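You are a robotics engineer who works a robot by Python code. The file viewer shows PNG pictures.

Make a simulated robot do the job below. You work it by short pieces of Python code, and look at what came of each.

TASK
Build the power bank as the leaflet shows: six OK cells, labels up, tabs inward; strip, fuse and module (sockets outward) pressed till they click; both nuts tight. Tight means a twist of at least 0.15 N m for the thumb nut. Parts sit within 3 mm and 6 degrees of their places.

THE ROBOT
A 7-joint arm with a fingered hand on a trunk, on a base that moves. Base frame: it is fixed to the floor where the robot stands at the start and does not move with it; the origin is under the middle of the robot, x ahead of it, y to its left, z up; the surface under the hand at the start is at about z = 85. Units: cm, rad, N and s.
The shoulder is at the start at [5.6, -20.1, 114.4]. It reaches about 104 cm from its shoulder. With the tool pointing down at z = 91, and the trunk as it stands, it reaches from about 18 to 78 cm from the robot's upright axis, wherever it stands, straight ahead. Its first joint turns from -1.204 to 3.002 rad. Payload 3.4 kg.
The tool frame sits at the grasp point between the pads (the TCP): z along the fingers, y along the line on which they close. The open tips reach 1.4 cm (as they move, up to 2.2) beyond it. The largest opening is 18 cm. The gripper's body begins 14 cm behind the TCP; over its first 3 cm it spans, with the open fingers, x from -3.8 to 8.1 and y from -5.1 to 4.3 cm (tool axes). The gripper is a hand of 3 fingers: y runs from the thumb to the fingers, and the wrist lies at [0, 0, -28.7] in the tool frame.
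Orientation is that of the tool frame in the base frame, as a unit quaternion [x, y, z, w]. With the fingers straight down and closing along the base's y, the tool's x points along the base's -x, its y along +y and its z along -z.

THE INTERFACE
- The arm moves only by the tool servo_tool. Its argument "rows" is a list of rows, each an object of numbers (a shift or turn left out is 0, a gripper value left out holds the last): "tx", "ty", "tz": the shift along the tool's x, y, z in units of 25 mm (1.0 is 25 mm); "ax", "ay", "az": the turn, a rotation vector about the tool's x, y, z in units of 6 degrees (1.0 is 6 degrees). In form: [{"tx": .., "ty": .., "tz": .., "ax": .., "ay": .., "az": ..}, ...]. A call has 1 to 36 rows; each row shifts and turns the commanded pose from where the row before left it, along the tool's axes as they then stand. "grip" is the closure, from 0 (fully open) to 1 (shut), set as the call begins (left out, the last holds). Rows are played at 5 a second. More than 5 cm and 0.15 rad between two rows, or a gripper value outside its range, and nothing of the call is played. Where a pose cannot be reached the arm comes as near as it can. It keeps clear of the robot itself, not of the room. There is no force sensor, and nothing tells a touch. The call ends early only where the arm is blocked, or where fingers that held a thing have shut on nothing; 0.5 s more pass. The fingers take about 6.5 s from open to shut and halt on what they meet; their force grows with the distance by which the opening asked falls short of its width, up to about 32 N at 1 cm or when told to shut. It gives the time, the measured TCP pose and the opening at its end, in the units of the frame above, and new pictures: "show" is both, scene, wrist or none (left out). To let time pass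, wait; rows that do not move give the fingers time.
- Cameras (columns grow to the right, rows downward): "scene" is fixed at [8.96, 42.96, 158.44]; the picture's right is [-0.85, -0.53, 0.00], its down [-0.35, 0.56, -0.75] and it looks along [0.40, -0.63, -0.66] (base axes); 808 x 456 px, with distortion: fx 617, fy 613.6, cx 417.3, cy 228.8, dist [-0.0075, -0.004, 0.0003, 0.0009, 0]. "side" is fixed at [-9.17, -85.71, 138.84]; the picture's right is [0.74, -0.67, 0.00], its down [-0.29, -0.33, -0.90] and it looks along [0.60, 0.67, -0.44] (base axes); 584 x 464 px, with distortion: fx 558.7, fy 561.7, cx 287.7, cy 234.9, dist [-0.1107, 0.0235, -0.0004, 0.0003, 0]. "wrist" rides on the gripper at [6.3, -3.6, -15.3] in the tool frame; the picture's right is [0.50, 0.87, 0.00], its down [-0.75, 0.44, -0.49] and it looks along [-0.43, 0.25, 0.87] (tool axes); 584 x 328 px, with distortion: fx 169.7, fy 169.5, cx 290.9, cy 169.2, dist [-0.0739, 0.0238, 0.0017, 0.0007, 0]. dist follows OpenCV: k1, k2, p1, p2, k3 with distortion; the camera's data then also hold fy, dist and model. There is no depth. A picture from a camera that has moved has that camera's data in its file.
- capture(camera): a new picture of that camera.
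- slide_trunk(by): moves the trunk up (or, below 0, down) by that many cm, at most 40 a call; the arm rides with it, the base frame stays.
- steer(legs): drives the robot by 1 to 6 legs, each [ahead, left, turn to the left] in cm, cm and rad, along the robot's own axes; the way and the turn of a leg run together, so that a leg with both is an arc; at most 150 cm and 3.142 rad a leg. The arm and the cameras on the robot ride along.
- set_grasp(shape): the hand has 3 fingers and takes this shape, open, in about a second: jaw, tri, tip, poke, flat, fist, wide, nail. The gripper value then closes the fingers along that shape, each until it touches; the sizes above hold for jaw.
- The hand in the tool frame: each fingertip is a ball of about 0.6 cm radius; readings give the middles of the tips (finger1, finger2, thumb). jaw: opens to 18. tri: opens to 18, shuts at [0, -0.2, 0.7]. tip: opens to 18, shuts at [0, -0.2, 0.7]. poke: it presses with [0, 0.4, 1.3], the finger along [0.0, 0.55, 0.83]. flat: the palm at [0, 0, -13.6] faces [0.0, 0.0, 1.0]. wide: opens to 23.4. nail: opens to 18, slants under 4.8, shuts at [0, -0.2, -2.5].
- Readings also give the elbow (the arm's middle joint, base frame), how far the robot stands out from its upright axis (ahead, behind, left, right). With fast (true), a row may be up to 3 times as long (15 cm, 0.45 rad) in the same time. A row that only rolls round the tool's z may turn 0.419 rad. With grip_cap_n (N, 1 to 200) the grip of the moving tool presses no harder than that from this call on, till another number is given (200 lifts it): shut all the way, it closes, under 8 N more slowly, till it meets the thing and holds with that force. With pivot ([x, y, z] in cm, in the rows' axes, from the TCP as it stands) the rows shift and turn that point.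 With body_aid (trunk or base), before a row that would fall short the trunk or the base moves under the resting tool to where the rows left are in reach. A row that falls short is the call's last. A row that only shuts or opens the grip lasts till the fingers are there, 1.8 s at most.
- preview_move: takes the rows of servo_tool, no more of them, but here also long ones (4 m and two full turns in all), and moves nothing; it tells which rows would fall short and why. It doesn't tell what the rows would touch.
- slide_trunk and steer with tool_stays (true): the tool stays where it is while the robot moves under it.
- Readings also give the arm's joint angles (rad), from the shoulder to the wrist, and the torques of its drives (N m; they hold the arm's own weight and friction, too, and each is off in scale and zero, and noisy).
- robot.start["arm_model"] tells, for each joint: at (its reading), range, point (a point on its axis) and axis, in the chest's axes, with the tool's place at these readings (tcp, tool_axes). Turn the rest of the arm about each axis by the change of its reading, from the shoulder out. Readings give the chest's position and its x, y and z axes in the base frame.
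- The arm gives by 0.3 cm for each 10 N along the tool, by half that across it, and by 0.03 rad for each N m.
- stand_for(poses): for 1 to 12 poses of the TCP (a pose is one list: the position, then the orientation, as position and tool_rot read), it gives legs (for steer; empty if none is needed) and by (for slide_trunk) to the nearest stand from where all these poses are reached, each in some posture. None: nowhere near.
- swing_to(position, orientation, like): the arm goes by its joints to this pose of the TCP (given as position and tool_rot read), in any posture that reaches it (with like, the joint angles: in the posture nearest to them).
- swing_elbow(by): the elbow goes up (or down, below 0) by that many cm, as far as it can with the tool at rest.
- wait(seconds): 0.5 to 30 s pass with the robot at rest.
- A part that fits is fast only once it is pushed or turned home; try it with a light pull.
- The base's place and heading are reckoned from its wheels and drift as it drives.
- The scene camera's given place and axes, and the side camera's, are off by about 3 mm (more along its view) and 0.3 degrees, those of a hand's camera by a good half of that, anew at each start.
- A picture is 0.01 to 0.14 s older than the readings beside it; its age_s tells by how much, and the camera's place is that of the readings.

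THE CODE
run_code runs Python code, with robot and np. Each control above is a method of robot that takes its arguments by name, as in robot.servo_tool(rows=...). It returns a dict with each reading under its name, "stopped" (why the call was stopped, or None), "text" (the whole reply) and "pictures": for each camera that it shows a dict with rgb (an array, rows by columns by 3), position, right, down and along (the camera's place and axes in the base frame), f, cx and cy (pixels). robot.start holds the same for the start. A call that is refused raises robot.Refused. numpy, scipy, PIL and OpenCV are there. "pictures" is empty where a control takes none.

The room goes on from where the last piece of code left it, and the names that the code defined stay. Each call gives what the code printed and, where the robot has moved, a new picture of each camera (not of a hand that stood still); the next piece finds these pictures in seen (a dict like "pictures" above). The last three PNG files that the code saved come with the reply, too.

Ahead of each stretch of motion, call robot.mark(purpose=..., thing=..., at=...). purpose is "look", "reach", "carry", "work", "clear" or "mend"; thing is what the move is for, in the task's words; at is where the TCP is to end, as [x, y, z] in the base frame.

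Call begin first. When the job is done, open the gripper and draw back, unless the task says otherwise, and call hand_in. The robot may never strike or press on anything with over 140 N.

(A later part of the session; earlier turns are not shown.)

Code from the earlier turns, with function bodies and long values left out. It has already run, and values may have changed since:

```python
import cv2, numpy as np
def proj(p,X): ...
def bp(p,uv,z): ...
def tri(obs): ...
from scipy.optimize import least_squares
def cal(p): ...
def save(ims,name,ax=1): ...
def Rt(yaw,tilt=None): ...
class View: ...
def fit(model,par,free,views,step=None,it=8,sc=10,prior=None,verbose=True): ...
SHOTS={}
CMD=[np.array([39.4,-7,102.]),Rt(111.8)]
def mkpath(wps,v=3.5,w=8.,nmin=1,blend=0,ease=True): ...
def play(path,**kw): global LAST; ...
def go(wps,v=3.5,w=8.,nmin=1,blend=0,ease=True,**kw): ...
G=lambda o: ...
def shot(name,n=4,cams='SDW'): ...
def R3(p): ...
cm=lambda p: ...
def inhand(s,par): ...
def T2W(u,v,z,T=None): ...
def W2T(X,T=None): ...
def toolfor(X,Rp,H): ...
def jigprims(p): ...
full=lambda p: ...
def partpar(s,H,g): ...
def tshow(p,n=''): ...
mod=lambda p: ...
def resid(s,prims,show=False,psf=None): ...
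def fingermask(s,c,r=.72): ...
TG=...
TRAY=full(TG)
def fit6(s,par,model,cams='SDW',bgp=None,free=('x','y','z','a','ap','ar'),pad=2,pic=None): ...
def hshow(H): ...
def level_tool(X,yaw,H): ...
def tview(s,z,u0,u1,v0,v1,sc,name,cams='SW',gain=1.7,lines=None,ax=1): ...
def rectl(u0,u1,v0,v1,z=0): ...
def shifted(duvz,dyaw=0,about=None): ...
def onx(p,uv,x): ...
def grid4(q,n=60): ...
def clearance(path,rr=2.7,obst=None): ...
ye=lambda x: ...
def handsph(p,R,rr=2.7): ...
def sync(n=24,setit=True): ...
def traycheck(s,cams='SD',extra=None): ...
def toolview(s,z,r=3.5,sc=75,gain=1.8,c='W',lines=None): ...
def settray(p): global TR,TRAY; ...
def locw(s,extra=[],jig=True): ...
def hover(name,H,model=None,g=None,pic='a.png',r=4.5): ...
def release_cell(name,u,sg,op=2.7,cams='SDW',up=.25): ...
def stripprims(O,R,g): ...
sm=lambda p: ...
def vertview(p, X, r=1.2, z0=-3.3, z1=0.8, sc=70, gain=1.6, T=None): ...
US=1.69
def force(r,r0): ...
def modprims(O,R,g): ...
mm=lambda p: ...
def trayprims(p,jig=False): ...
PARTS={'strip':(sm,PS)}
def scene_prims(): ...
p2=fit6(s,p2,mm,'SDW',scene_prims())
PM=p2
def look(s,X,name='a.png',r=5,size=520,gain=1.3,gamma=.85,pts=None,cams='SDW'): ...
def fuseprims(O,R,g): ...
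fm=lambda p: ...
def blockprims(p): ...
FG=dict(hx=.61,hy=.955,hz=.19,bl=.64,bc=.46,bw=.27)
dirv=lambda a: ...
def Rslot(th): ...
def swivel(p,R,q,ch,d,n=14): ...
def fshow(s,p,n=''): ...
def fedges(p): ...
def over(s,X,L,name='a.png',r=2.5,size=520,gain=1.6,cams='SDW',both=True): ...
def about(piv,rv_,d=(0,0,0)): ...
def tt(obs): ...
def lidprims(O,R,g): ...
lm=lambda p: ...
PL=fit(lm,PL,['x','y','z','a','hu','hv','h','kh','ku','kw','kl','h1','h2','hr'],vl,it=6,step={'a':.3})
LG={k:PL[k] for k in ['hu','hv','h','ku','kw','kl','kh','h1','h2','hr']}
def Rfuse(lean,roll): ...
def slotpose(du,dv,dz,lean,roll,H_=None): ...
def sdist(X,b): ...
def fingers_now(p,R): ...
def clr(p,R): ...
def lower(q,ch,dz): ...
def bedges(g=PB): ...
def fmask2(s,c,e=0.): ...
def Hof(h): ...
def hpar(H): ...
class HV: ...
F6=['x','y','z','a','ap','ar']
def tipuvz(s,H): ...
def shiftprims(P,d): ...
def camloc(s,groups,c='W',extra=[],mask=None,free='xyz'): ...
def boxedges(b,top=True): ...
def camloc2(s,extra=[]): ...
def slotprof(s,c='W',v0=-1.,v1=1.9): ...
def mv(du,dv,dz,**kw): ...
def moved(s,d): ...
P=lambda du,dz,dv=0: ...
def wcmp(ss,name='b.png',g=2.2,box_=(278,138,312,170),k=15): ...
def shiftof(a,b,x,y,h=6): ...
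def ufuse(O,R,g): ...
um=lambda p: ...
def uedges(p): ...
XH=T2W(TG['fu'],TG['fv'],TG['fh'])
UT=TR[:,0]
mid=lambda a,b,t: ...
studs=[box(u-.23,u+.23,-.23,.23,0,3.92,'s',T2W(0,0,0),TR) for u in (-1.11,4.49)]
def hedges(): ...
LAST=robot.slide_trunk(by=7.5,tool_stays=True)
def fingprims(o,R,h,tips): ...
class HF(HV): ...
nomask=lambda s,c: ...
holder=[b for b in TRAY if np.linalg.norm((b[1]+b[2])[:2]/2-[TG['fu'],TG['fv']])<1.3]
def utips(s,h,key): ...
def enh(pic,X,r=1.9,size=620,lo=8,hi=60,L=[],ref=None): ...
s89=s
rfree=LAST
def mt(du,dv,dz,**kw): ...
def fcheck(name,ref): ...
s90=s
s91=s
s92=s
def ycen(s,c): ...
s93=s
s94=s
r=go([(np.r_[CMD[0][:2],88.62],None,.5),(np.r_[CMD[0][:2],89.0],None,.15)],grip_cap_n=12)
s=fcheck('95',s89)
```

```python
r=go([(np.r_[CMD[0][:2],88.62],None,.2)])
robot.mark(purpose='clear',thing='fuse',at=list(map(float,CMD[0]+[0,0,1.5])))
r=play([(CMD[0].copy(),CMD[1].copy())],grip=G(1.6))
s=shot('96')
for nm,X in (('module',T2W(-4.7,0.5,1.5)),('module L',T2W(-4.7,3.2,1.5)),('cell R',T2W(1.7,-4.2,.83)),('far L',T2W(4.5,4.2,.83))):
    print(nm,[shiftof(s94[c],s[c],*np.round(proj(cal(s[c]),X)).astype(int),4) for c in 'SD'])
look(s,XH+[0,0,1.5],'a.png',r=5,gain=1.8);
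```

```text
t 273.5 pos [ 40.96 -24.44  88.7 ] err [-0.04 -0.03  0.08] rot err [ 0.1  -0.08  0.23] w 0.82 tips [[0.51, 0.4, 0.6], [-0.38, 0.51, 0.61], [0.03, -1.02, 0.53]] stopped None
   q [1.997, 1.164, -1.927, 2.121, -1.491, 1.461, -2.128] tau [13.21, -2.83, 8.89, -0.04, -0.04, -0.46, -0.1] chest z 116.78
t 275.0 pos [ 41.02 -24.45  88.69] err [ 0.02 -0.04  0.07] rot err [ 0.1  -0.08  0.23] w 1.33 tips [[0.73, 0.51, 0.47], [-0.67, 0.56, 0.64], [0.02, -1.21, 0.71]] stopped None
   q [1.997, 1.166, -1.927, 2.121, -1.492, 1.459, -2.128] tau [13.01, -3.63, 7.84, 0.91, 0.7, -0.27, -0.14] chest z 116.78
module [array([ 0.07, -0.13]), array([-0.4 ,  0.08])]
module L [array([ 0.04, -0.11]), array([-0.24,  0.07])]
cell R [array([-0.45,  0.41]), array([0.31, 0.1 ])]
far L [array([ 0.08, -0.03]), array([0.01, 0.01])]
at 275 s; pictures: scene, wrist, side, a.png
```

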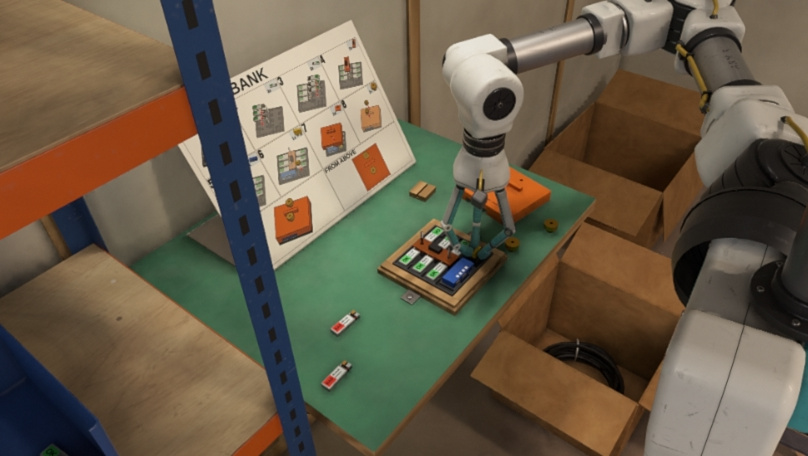

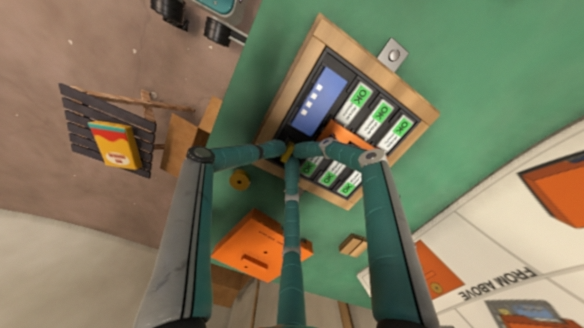

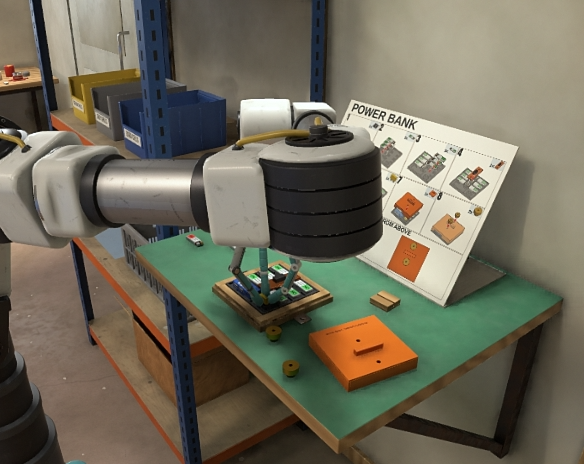

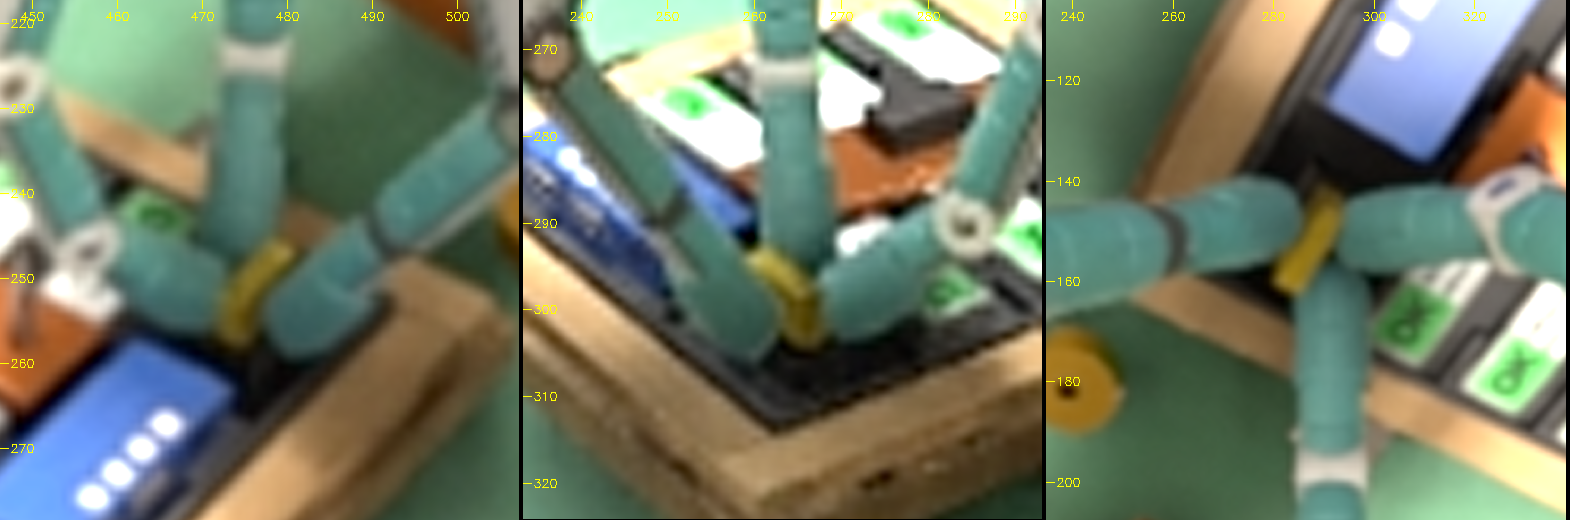

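```python
vl=[View(s['S'],lm(PL),pad=3,mask=fingermask(s,'S',1.1)),View(s['D'],lm(PL),pad=3)]
PL2=fit(lm,PL,'xya',[View(SHOTS['86']['S'],lm(PL),pad=3),vl[1]],step={'a':.3})
OL=np.array([PL2['x'],PL2['y'],0]); aL=PL2['a']
Pl=OL-.5*dirv(aL+90); Rl=Rt(aL+300)
wps=[(CMD[0]+[0,0,2.2],None,1.2),(CMD[0]+[0,-2,4.2],None,2.5),(Pl+[0,0,92.5],Rl,2.),(Pl+[0,0,90.4],Rl,.8)]
pth=mkpath(wps,blend=.7); 
for i,(pp,RR) in enumerate(pth):
    hh=handsph(pp,RR,1.+.28*(i+1)); print(pp.round(2),[round(float((sdist(hh[:,:3],b)-hh[:,3]).min()),2) for b in studs+lm(PL2)[:2]])
robot.mark(purpose='reach',thing='lid',at=list(map(float,Pl+[0,0,87.2])))
r=go(wps,blend=.7,grip=G(15.6),grip_cap_n=10)
s=shot('97')
look(s,T2W(0,0,1),'a.png',r=9,size=760,gain=1.5,cams='SD');
```

```text
{'x': 44.419, 'y': -43.053, 'a': -106.32} rms 6.4
[ 41.   -24.41  88.9 ] [0.01, 5.28, 8.25, 14.75]
[ 41.   -24.41  89.75] [0.19, 5.4, 8.4, 14.98]
[ 41.   -24.81  91.04] [1.05, 5.59, 8.54, 14.99]
[ 41.05 -26.28  92.41] [2.7, 6.06, 8.06, 13.98]
[ 41.3  -28.06  92.79] [4.25, 6.17, 6.67, 12.14]
[ 41.62 -29.85  92.75] [5.93, 6.71, 5.25, 10.23]
[ 41.94 -31.65  92.72] [7.93, 7.93, 4.29, 8.51]
[ 42.26 -33.45  92.68] [10.14, 9.65, 4.05, 6.99]
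[ 42.58 -35.24  92.65] [11.2, 11.73, 4.01, 5.52]
[ 42.9  -37.04  92.61] [11.85, 14.04, 3.98, 4.17]
[ 43.21 -38.84  92.58] [12.59, 14.67, 3.94, 3.33]
[ 43.53 -40.64  92.54] [13.46, 15.06, 3.91, 3.15]
[ 43.83 -42.29  92.45] [14.33, 15.47, 3.81, 3.35]
[ 43.94 -42.91  91.93] [14.48, 15.51, 3.29, 3.26]
[ 43.94 -42.91  91.15] [14.09, 15.17, 2.52, 2.87]
[ 43.94 -42.91  90.59] [13.76, 14.9, 1.95, 2.75]
[ 43.94 -42.91  90.4 ] [13.48, 14.67, 1.76, 2.89]
t 278.9 pos [ 43.98 -43.12  90.22] err [ 0.04 -0.21 -0.18] rot err [0.21 0.14 0.1 ] w 15.63 tips [[7.36, 4.2, 0.69], [-7.32, 4.28, 0.78], [0.1, -8.42, 0.65]] stopped None
   q [1.983, 1.471, -1.838, 1.836, -1.532, 1.609, -1.45] tau [9.88, -5.01, 9.31, 1.05, 0.68, -0.3, -0.13] chest z 116.82
at 279 s; pictures: scene, wrist, side, a.png
```

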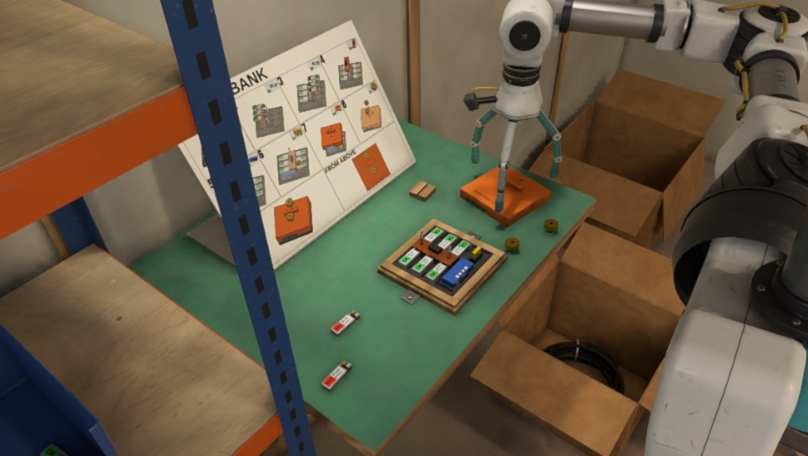

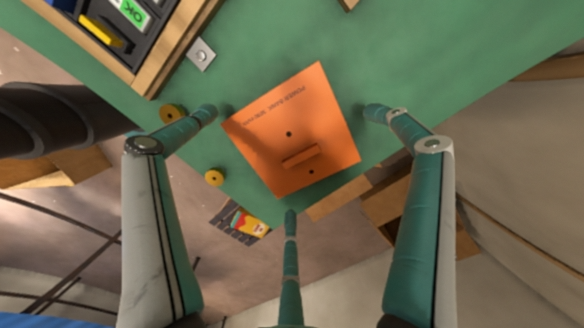

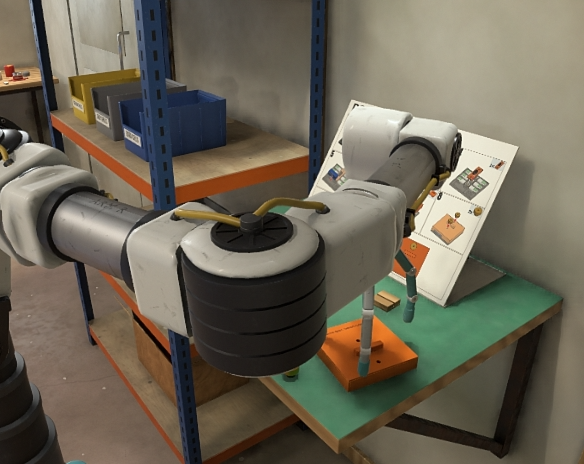

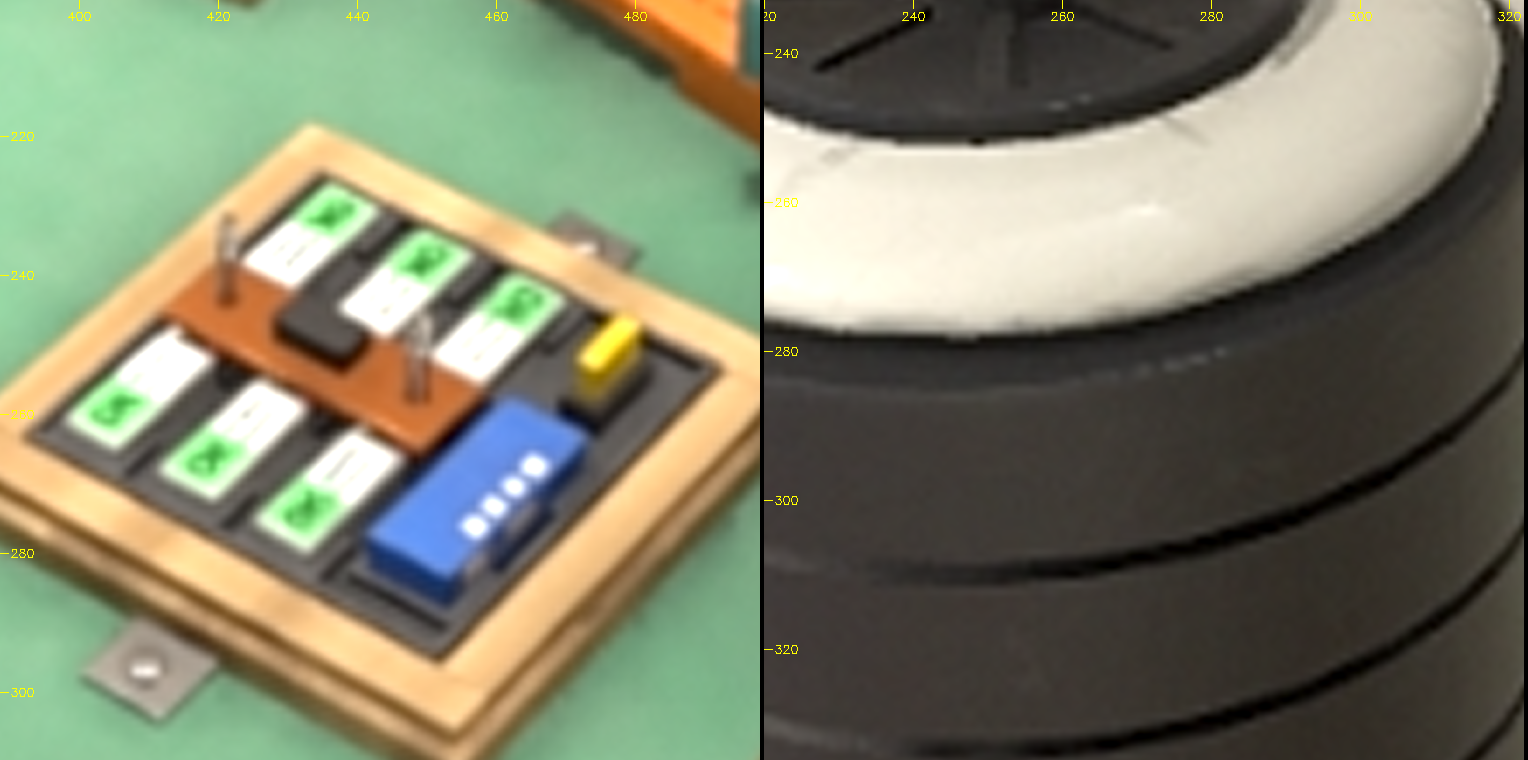

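```python
PUs=dict(FG,x=XH[0],y=XH[1],z=XH[2]+.61,a=TG['a'],ap=0,ar=0)
print(list(PARTS.keys()), {k:round(float(v),2) for k,v in PM.items()})
X=T2W(-4.1,1.78,1.5); PMs=dict(PM,x=X[0],y=X[1],z=X[2],ap=0,ar=0,a=p2['a'] if 'L' in p2 else TG['a']+90)
PMs=fit6(s,PMs,mm,'S',TRAY,'xya'); print(W2T([PMs[k] for k in 'xyz']).round(2),PMs['a'])
PARTS['mod']=(mm,PMs); PARTS['fuse']=(um,PUs)
pt=traycheck(s,'S'); settray(pt); XH=T2W(TG['fu'],TG['fv'],TG['fh'])
for c in 'SW':
    v=View(s[c],um(PUs)+holder,pad=3)
    q=fit(lambda g: shiftprims(TRAY+um(dict(PUs,x=XH[0],y=XH[1],z=PUs['z']+g['gap'])),np.array([g['x'],g['y'],0])),dict(x=0,y=0,gap=0),['x','y','gap'],[v])
tipsL=[np.array([T2W(u,0,1.13),T2W(u,0,3.92)]) for u in (-1.11,4.49)]
a=over(s,XH+[0,0,.5],uedges(PUs)+hedges(),None,r=2.5,cams='SW',gain=1.6,size=400)
b=over(s,T2W(1.7,0,2.5),tipsL,None,r=4,cams='S',gain=1.3,size=400)
c=over(SHOTS['72'],T2W(1.7,0,2.5),tipsL,None,r=4,cams='D',gain=1.3,size=400)
save([a,b,c],'a.png');
```

```text
['strip'] {'x': 41.2, 'y': -18.94, 'z': 88.25, 'a': -95.65, 'L': 2.78, 'w': 1.12, 'h': 1.4, 'lv': -0.76, 'lp': 0.8, 'ls': 0.16, 'l0': 0.01, 'ap': 1.74, 'ar': 0.69}
[-4.07  1.92  1.5 ] -94.97240488677076
tray moved by uv [-0.005  0.052  0.   ] 0.01
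{'x': 0.08, 'y': -0.037, 'gap': -0.136} rms 10.9
{'x': 0.102, 'y': -0.135, 'gap': 0.013} rms 15.9
at 279 s; pictures: a.png
```

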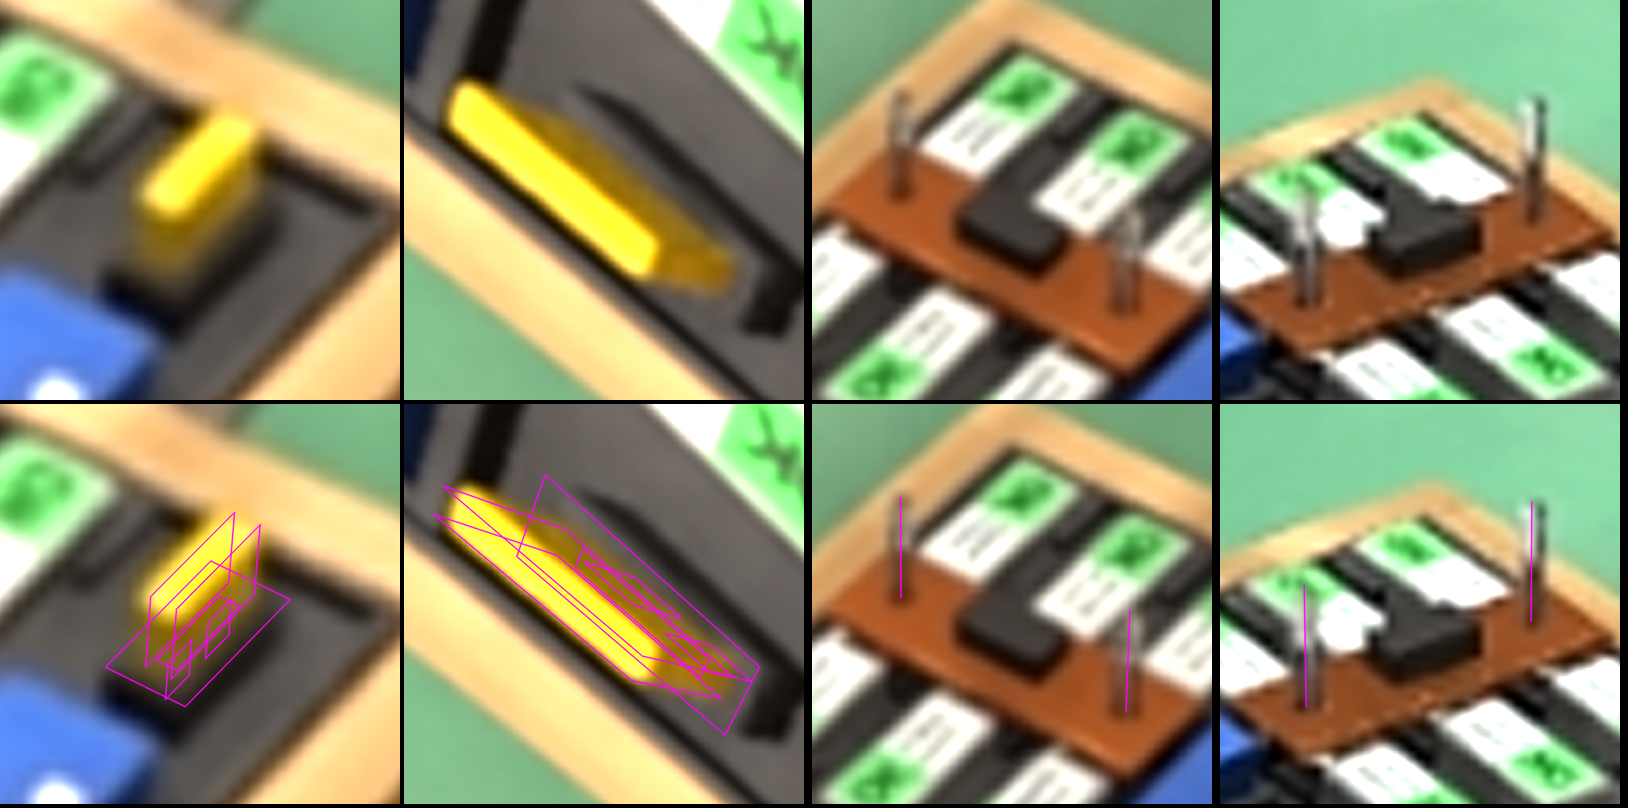

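```python
r=go([(Pl+[0,0,87.2],Rl)],v=1.3)
r=play([(CMD[0].copy(),Rl)],grip=G(11.3),grip_cap_n=10)
s=shot('98'); print(s['M']-CMD[0])
def widemask(s,c,e=0.):
    p=cal(s[c]); m=np.zeros(p['rgb'].shape[:2],np.uint8); o,R=s['TT']
    for t in np.array(s['r']['fingertips']):
        rr=np.linalg.norm(t[:2]); e_=np.r_[t[:2]/rr,0]
        J=np.array([t,t+e_*.9+[0,0,-3.7],e_*(4.9+.45*rr)+[0,0,-8.3],e_*3.3+[0,0,-14]]); rad=np.array([.75,.95,1.15,1.1])+e
        for i in range(3):
            for x,q in zip(np.linspace(J[i],J[i+1],14),np.linspace(rad[i],rad[i+1],14)):
                X=o+R@x; u=proj(p,X); cv2.circle(m,(int(u[0]*8),int(u[1]*8)),int(8*(1+q*p['f']/((X-p['position'])@p['along']))),1,-1,8,3)
    if c!='W':
        for x,q in (([0,0,-16],5.),([6.6,-3.8,-16.3],2.6)):
            X=o+R@np.array(x); u=proj(p,X); cv2.circle(m,(int(u[0]),int(u[1])),int(q*p['f']/((X-p['position'])@p['along'])),1,-1)
    return m>0
def lidfit(s,par,cams='SDW',bg=[],free=F6,pic='a.png'):
    vv=[View(s[c],lm(par),pad=3,ss=3,mask=widemask(s,c)) for c in cams]
    p=fit(lambda g: bg+lm(g),par,list(free),vv,it=8,step={'a':.3,'ap':.4,'ar':.4})
    if pic: save([v.resid(bg+lm(p),3 if v.kind=='W' else 4) for v in vv],pic,0)
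    return p
p=lidfit(s,PL2,'SW',free='xya'); HL=inhand(s,p); hshow(HL); print(((s['tips']-[p['x'],p['y'],p['z']])@R3(p)).round(2))
```

```text
t 280.5 pos [ 43.92 -42.79  87.09] err [-0.02  0.12 -0.11] rot err [0.21 0.14 0.1 ] w 15.63 tips [[7.36, 4.2, 0.69], [-7.32, 4.28, 0.78], [0.1, -8.42, 0.65]] stopped None
   q [1.925, 1.471, -1.857, 1.84, -1.557, 1.536, -1.447] tau [10.01, -4.22, 9.3, 1.55, 0.64, -0.29, -0.09] chest z 116.83
t 281.6 pos [ 43.92 -42.78  87.1 ] err [-0.02  0.13 -0.1 ] rot err [0.11 0.01 0.1 ] w 13.26 tips [[5.99, 3.46, 0.78], [-6.43, 3.8, 0.76], [0.09, -7.21, 0.73]] stopped None
   q [1.925, 1.471, -1.857, 1.841, -1.559, 1.536, -1.445] tau [10.7, -4.05, 9.59, 1.54, 0.63, -0.06, -0.05] chest z 116.83
[ 0.05337362  0.13968813 -0.07095555]
{'x': 44.44, 'y': -43.099, 'a': -106.314} rms 4.4
in hand [ 0.417  0.337 -0.109] [59.94 -0.15  0.06]
[[-0.09  6.39 -0.9 ]
 [ 6.42 -4.19 -0.88]
 [-6.37 -4.06 -0.82]]
at 282 s; pictures: scene, wrist, side, a.png
```

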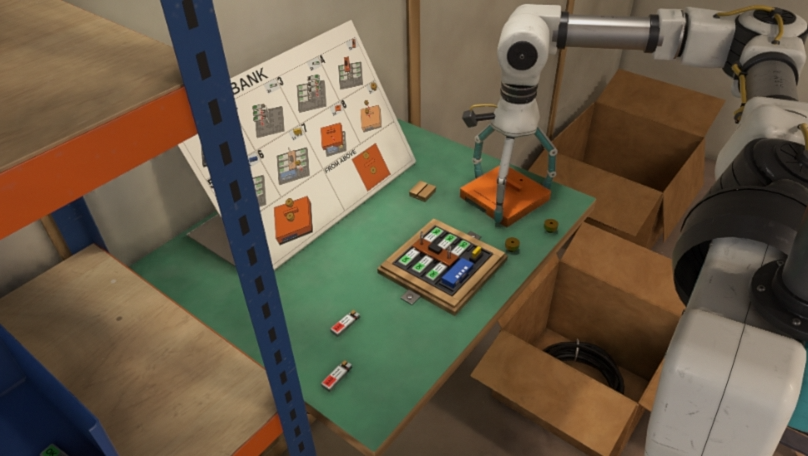

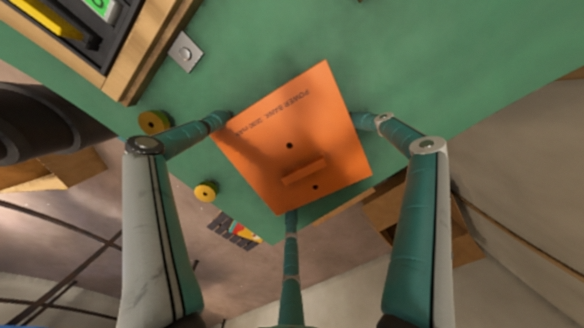

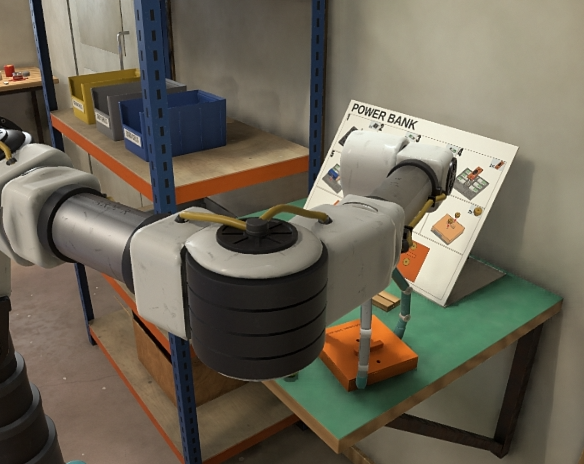

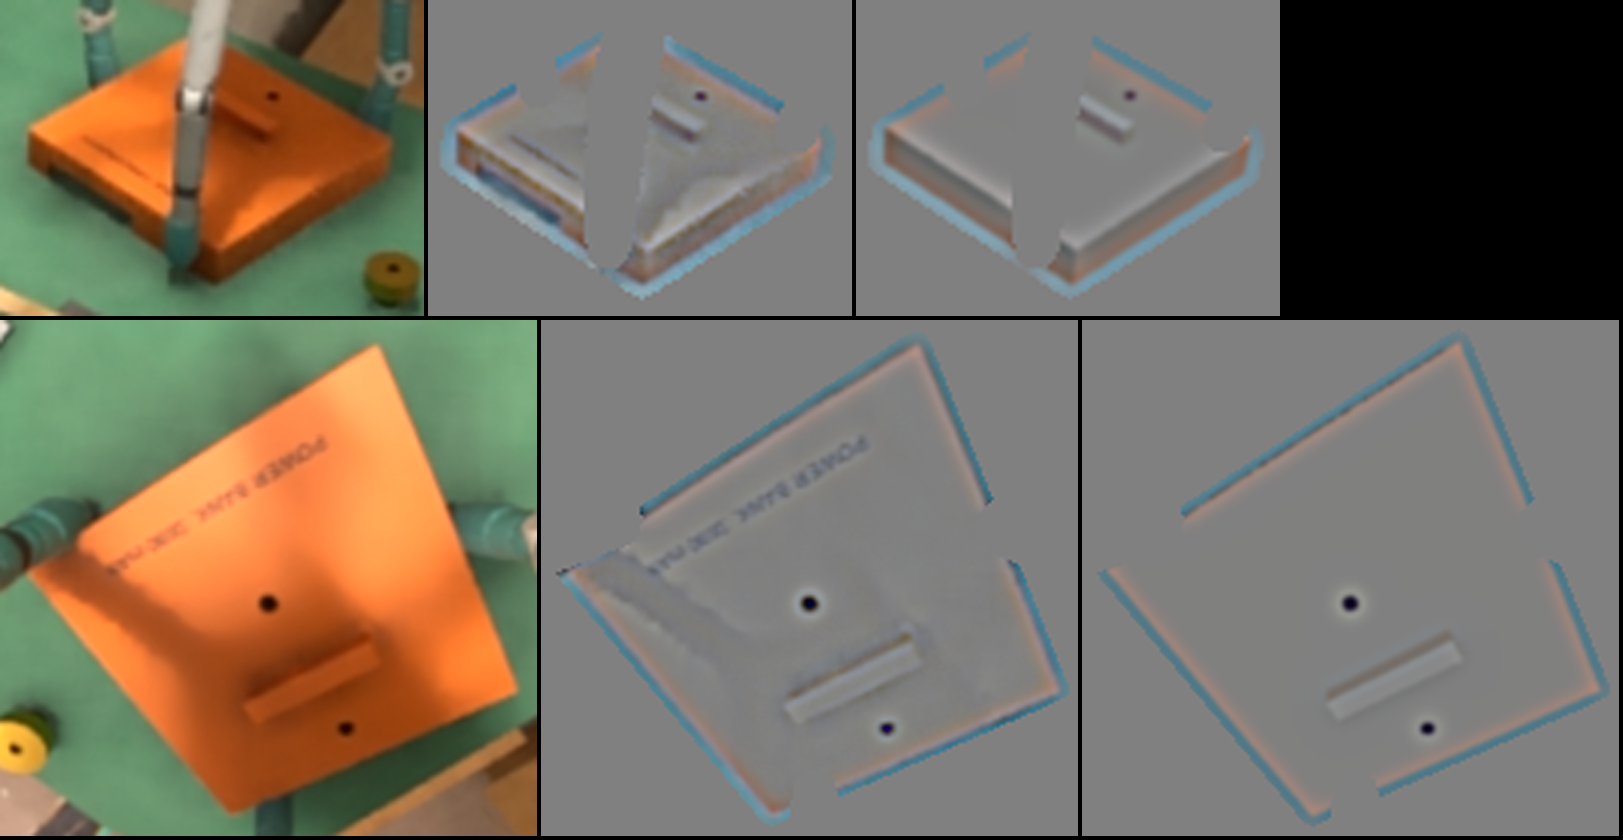

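```python
XL=T2W(.06,0,0); 
pa,Ra=level_tool(np.r_[XL[:2],93.9],TG['a'],HL); pb,_=level_tool(np.r_[XL[:2],91.45],TG['a'],HL)
robot.mark(purpose='carry',thing='lid',at=list(map(float,np.r_[pb[:2],89.05])))
wps=[(CMD[0]+[0,0,1.2],None,.7),(CMD[0]+[0,2,6.4],None,2.5),(pa,Ra,2.5),(pb,Ra,.9)]
pth=mkpath(wps,blend=.8)
for pp,RR in pth:
    O=pp+RR@HL[0]; b=lidprims(O,RR@HL[1],LG)[0]; print(O.round(2),[round(float(sdist(T2W(u,0,3.92),b)),2) for u in (-1.11,4.49)])
r=go(wps,blend=.8)
s=shot('99'); print(s['M']-CMD[0])
p=lidfit(s,partpar(s,HL,LG)); HL=inhand(s,p); hshow(HL)
def lshow(p,n=''):
    O=np.array([p[k] for k in 'xyz']); print(n,'holes',[W2T(O+R3(p)@[p[k],0,0]).round(3).tolist() for k in ('h1','h2')],'yaw',round(p['a']-TG['a'],2),'tilt',round(p['ap'],2),round(p['ar'],2))
lshow(p)
for c in 'SDW': lshow(lidfit(s,p,c,free='xya',pic=None),c)
```

```text
[ 44.42 -43.14  87.47] [15.46, 16.53]
[ 44.42 -43.14  87.97] [15.36, 16.44]
[ 44.42 -42.85  89.17] [14.92, 16.01]
[ 44.42 -42.09  91.23] [14.11, 15.22]
[ 44.44 -41.12  93.1 ] [13.18, 14.28]
[ 44.52 -39.74  93.72] [12.45, 12.87]
[ 44.62 -38.2   93.74] [11.22, 10.9]
[ 44.71 -36.65  93.75] [9.7, 8.63]
[ 44.78 -35.1   93.77] [7.96, 6.44]
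[ 44.85 -33.55  93.78] [6.09, 4.59]
[ 44.91 -32.    93.8 ] [4.2, 3.47]
[ 44.96 -30.46  93.81] [2.4, 3.24]
[ 45.   -28.92  93.82] [1.14, 2.69]
[ 45.04 -27.39  93.84] [1.1, 1.8]
[ 45.06 -25.86  93.85] [1.12, 1.13]
[ 45.08 -24.34  93.87] [1.13, 1.15]
[ 45.1  -22.83  93.88] [1.15, 1.16]
[ 45.1  -21.55  93.77] [1.03, 1.05]
[ 45.11 -21.09  93.17] [0.43, 0.45]
[ 45.11 -21.09  92.3 ] [-0.44, -0.42]
[ 45.11 -21.09  91.66] [-1.01, -1.02]
[ 45.11 -21.09  91.45] [-0.8, -0.81]
t 286.7 pos [ 45.13 -21.69  91.18] err [ 0.15 -0.08 -0.16] rot err [-0.19  0.12 -0.17] w 13.27 tips [[5.91, 3.57, 0.85], [-6.43, 3.71, 0.83], [0.09, -7.21, 0.73]] stopped None
   q [1.887, 1.042, -1.751, 1.993, -1.471, 1.541, -2.634] tau [15.48, -1.59, 8.89, 0.63, 0.78, -0.22, -0.1] chest z 117.0
[ 0.15989695 -0.09035253 -0.11039147]
{'x': 45.228, 'y': -21.179, 'z': 91.365, 'a': -5.571, 'ap': 0.398, 'ar': -0.039} rms 8.7
in hand [ 0.435  0.293 -0.135] [59.59  0.36  0.06]
 holes [[-0.997, -0.07, 4.645], [4.584, -0.128, 4.606]] yaw -0.6 tilt 0.4 -0.04
{'x': 45.188, 'y': -21.06, 'a': -6.048} rms 11.3
S holes [[-1.046, 0.055, 4.645], [4.534, -0.049, 4.606]] yaw -1.07 tilt 0.4 -0.04
{'x': 45.22, 'y': -21.255, 'a': -5.294} rms 14.6
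D holes [[-0.998, -0.152, 4.645], [4.584, -0.183, 4.606]] yaw -0.32 tilt 0.4 -0.04
{'x': 45.226, 'y': -21.187, 'a': -5.627} rms 5.3
W holes [[-0.998, -0.077, 4.645], [4.583, -0.141, 4.606]] yaw -0.65 tilt 0.4 -0.04
at 287 s; pictures: scene, wrist, side, a.png
```

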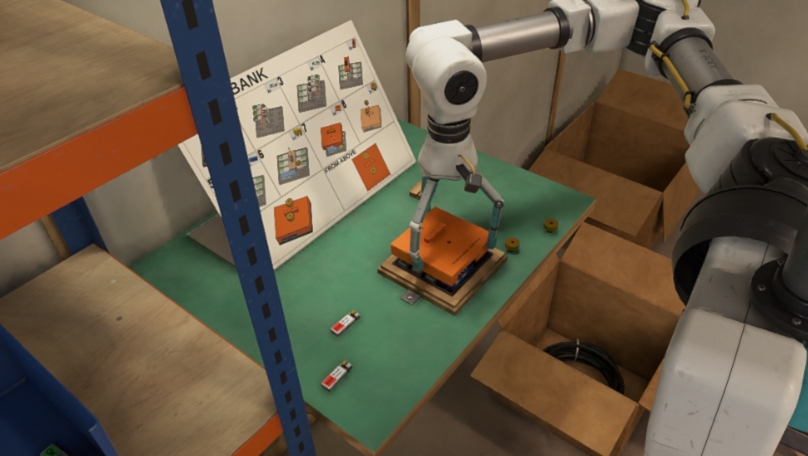

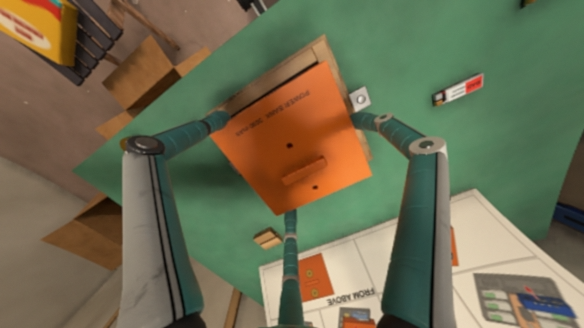

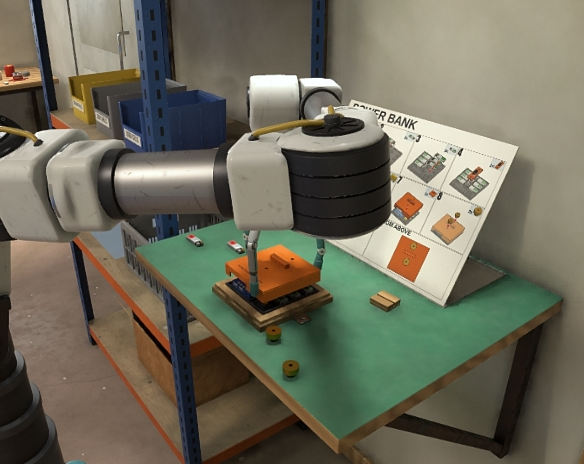

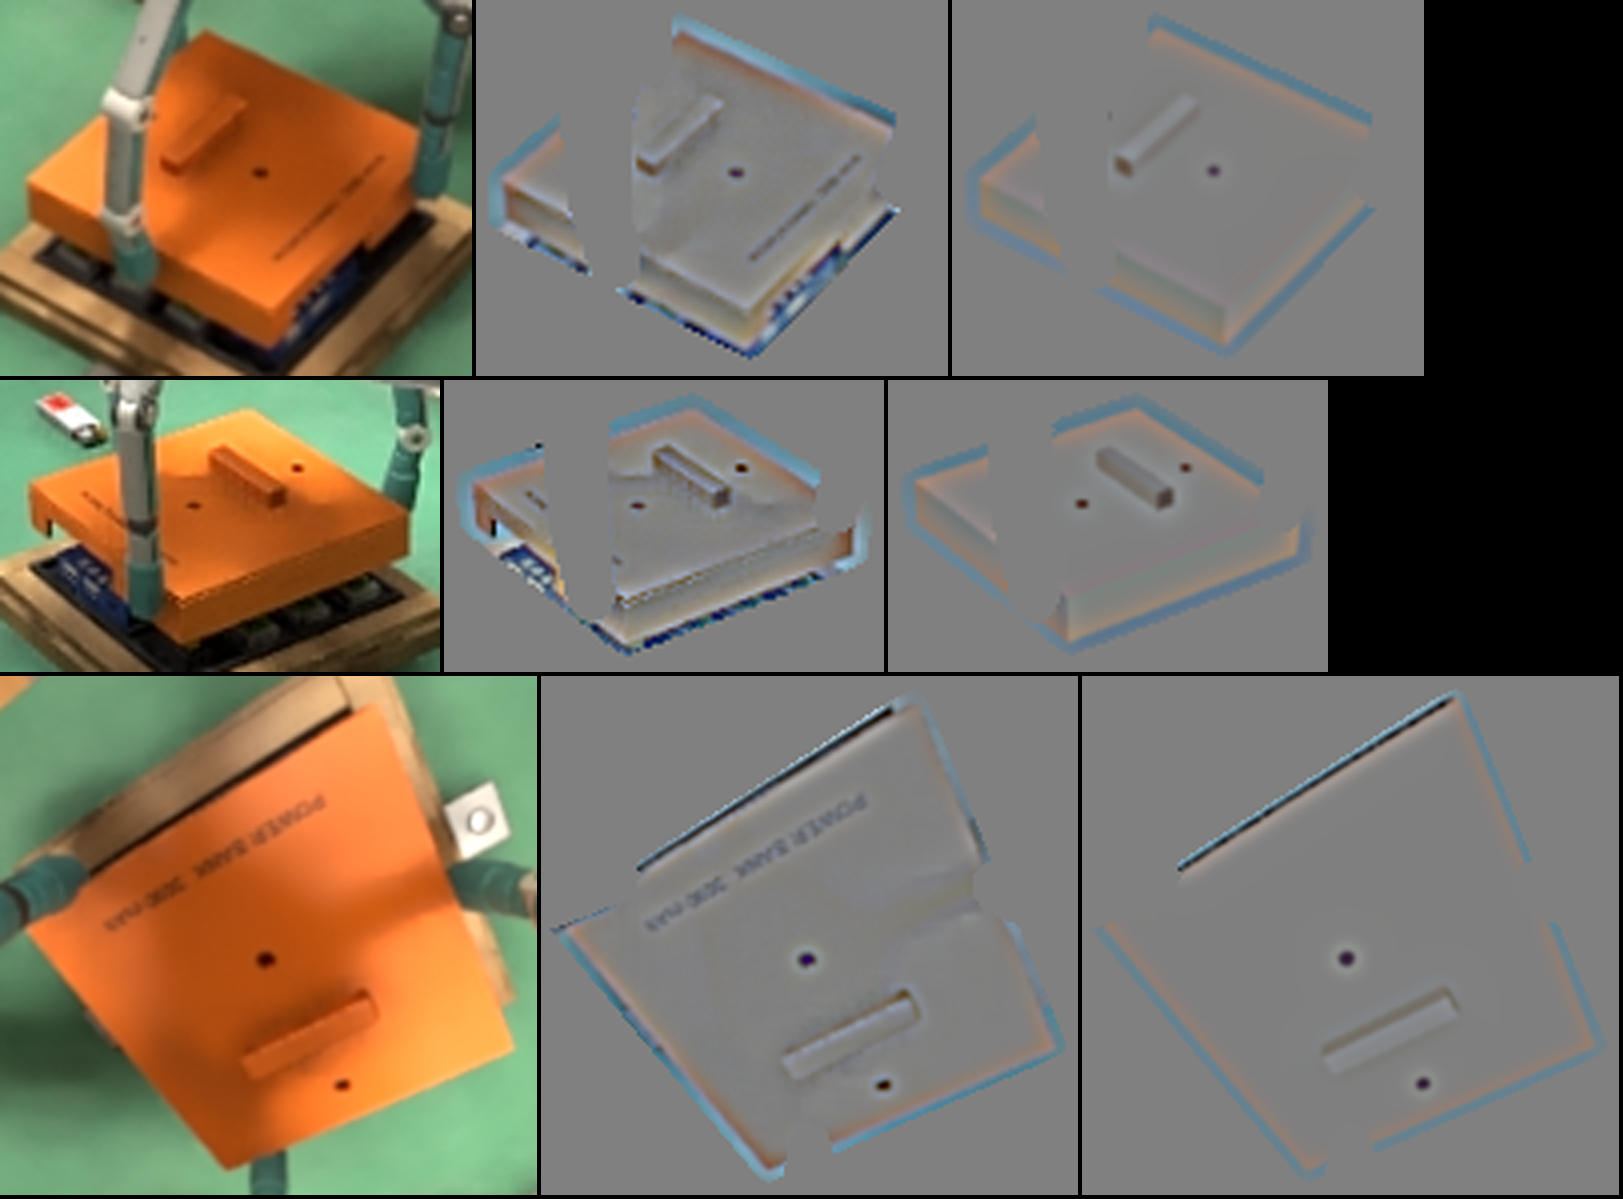

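```python
def holepx(s,c,X,h=4):
    p=cal(s[c]); u,v=proj(p,X); ui,vi=int(round(u)),int(round(v)); I=s[c]['f32'][vi-h:vi+h+1,ui-h:ui+h+1,0].astype(float); U,V=np.meshgrid(np.arange(ui-h,ui+h+1),np.arange(vi-h,vi+h+1))
    f=lambda q:((q[0]+q[1]*(U-u)+q[2]*(V-v))*(1-q[3]*np.exp(-.5*(((U-q[4])/q[6])**2+((V-q[5])/q[7])**2)))-I).ravel()
    return least_squares(f,[np.median(I),0,0,.7,u,v,1.2,1.]).x[4:6]
def holes(s,p):
    O=np.array([p[k] for k in 'xyz'])
    for k,cams in (('h1','SDW'),('h2','DW')):
        X=O+R3(p)@[p[k],0,0]; obs=[(cal(s[c]),holepx(s,c,X,6 if c=='W' else 3)) for c in cams]; Y,e=tri(obs)
        print(k,W2T(Y).round(3),[(c,W2T(bp(q,uv,X[2]))[:2].round(2).tolist()) for c,(q,uv) in zip(cams,obs)])
holes(s,p); rfree=LAST
XC=T2W(US,0,4.6); a=about(XC,np.array([0,0,.35]),.02*UT+[0,0,-.5])
r=go([a],v=.25)
s=shot('100'); print(s['M']-CMD[0])
p=lidfit(s,partpar(s,HL,LG),pic=None); lshow(p); holes(s,p)
look(s,T2W(US,0,4.2),'a.png',r=4.5,gain=1.1);
```

```text
h1 [-0.959 -0.048  4.541] [('S', [-1.04, 0.07]), ('D', [-1.1, -0.19]), ('W', [-0.95, -0.06])]
h2 [ 4.628 -0.105  4.599] [('D', [4.57, -0.14]), ('W', [4.67, -0.11])]
t 288.7 pos [ 45.1  -21.57  90.79] err [ 0.09  0.05 -0.05] rot err [-0.07  0.32 -0.11] w 13.26 tips [[5.97, 3.51, 0.64], [-6.43, 3.71, 0.83], [0.09, -7.21, 0.73]] stopped None
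   q [1.913, 1.042, -1.785, 1.997, -1.464, 1.522, -2.642] tau [15.89, -2.79, 8.95, 0.94, 0.9, -0.25, -0.15] chest z 116.78
[ 0.07878374 -0.07489679 -0.11430793]
{'x': 45.114, 'y': -21.161, 'z': 90.915, 'a': -5.343, 'ap': 0.41, 'ar': -0.087} rms 8.4
 holes [[-1.111, -0.067, 4.195], [4.47, -0.103, 4.155]] yaw -0.37 tilt 0.41 -0.09
h1 [-1.086 -0.047  4.154] [('S', [-1.14, -0.0]), ('D', [-1.13, -0.1]), ('W', [-1.07, -0.04])]
h2 [ 4.589 -0.066  4.055] [('D', [4.45, -0.22]), ('W', [4.54, -0.05])]
at 289 s; pictures: scene, wrist, side, a.png
```

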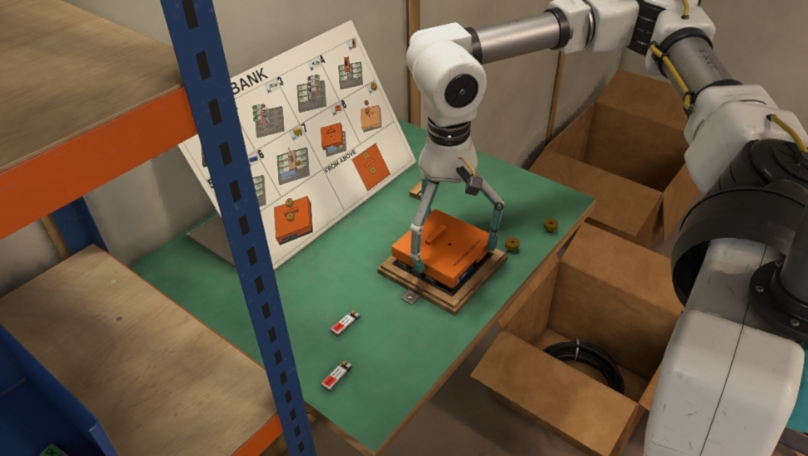

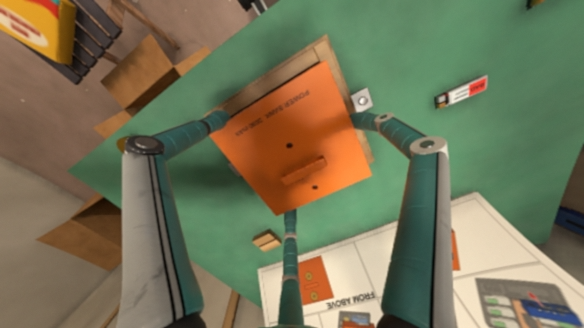

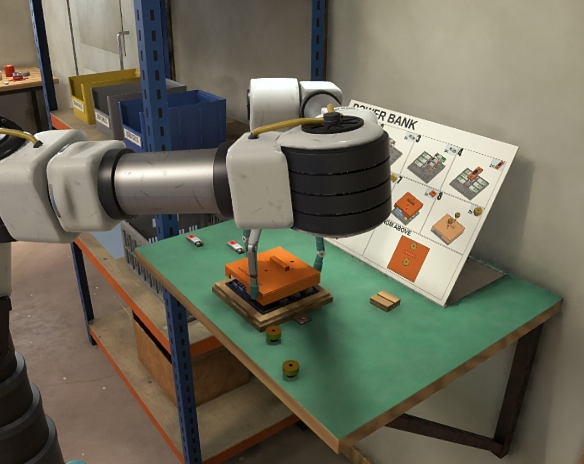

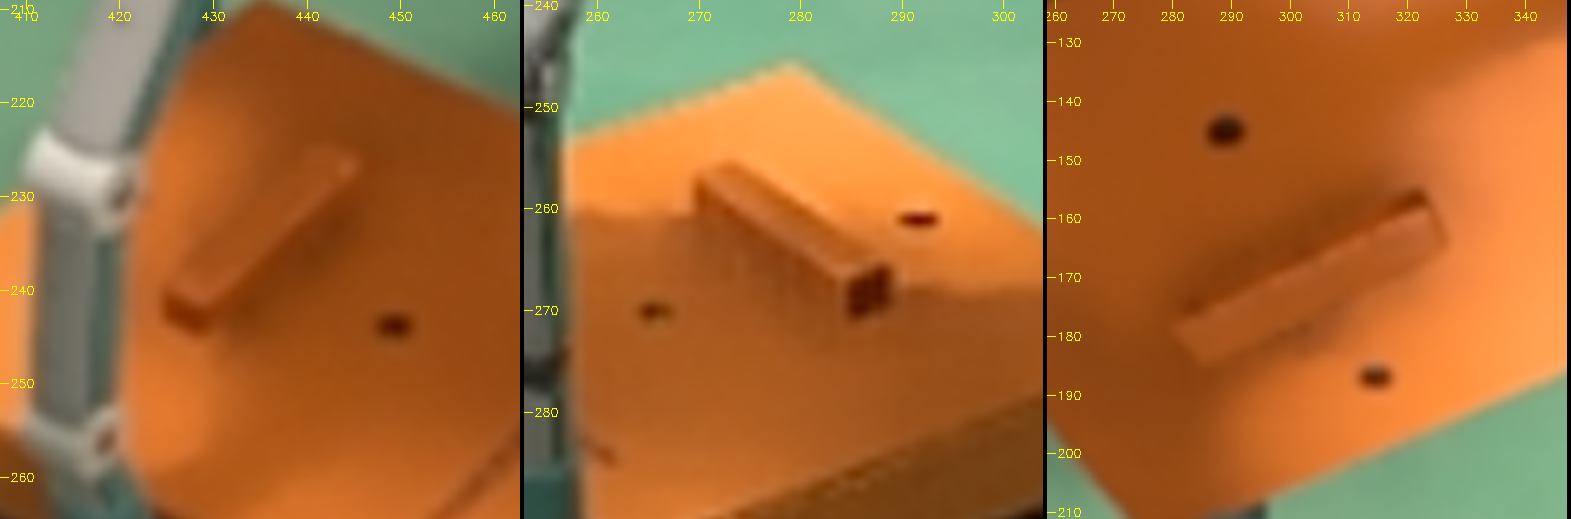

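```python
s100=s
r=mt(0.01,.04,-.7,v=.25); print(force(r,rfree))
s=shot('101'); print(s['M']-CMD[0])
p=lidfit(s,partpar(s,HL,LG),pic=None); lshow(p); hshow(inhand(s,p))
look(s,T2W(US,0,3.6),'a.png',r=4.5,gain=1.2);
```

```text
t 290.4 pos [ 44.9  -21.58  90.14] err [-0.12 -0.   -0.  ] rot err [-0.07  0.32 -0.11] w 13.29 tips [[5.97, 3.51, 0.64], [-6.43, 3.71, 0.83], [0.09, -7.21, 0.73]] stopped None
   q [1.901, 1.04, -1.791, 2.0, -1.475, 1.511, -2.639] tau [15.45, -1.39, 9.34, 0.65, 0.78, -0.17, -0.1] chest z 116.78
[ 0.1  0.1 -0.6]
[-0.048046   -0.06671278 -0.05538588]
{'x': 45.105, 'y': -21.095, 'z': 90.221, 'a': -5.369, 'ap': 0.238, 'ar': -0.181} rms 8.0
 holes [[-1.126, -0.002, 3.498], [4.455, -0.04, 3.475]] yaw -0.39 tilt 0.24 -0.18
in hand [ 0.414  0.305 -0.097] [59.32  0.2  -0.09]
at 290 s; pictures: scene, wrist, side, a.png
```

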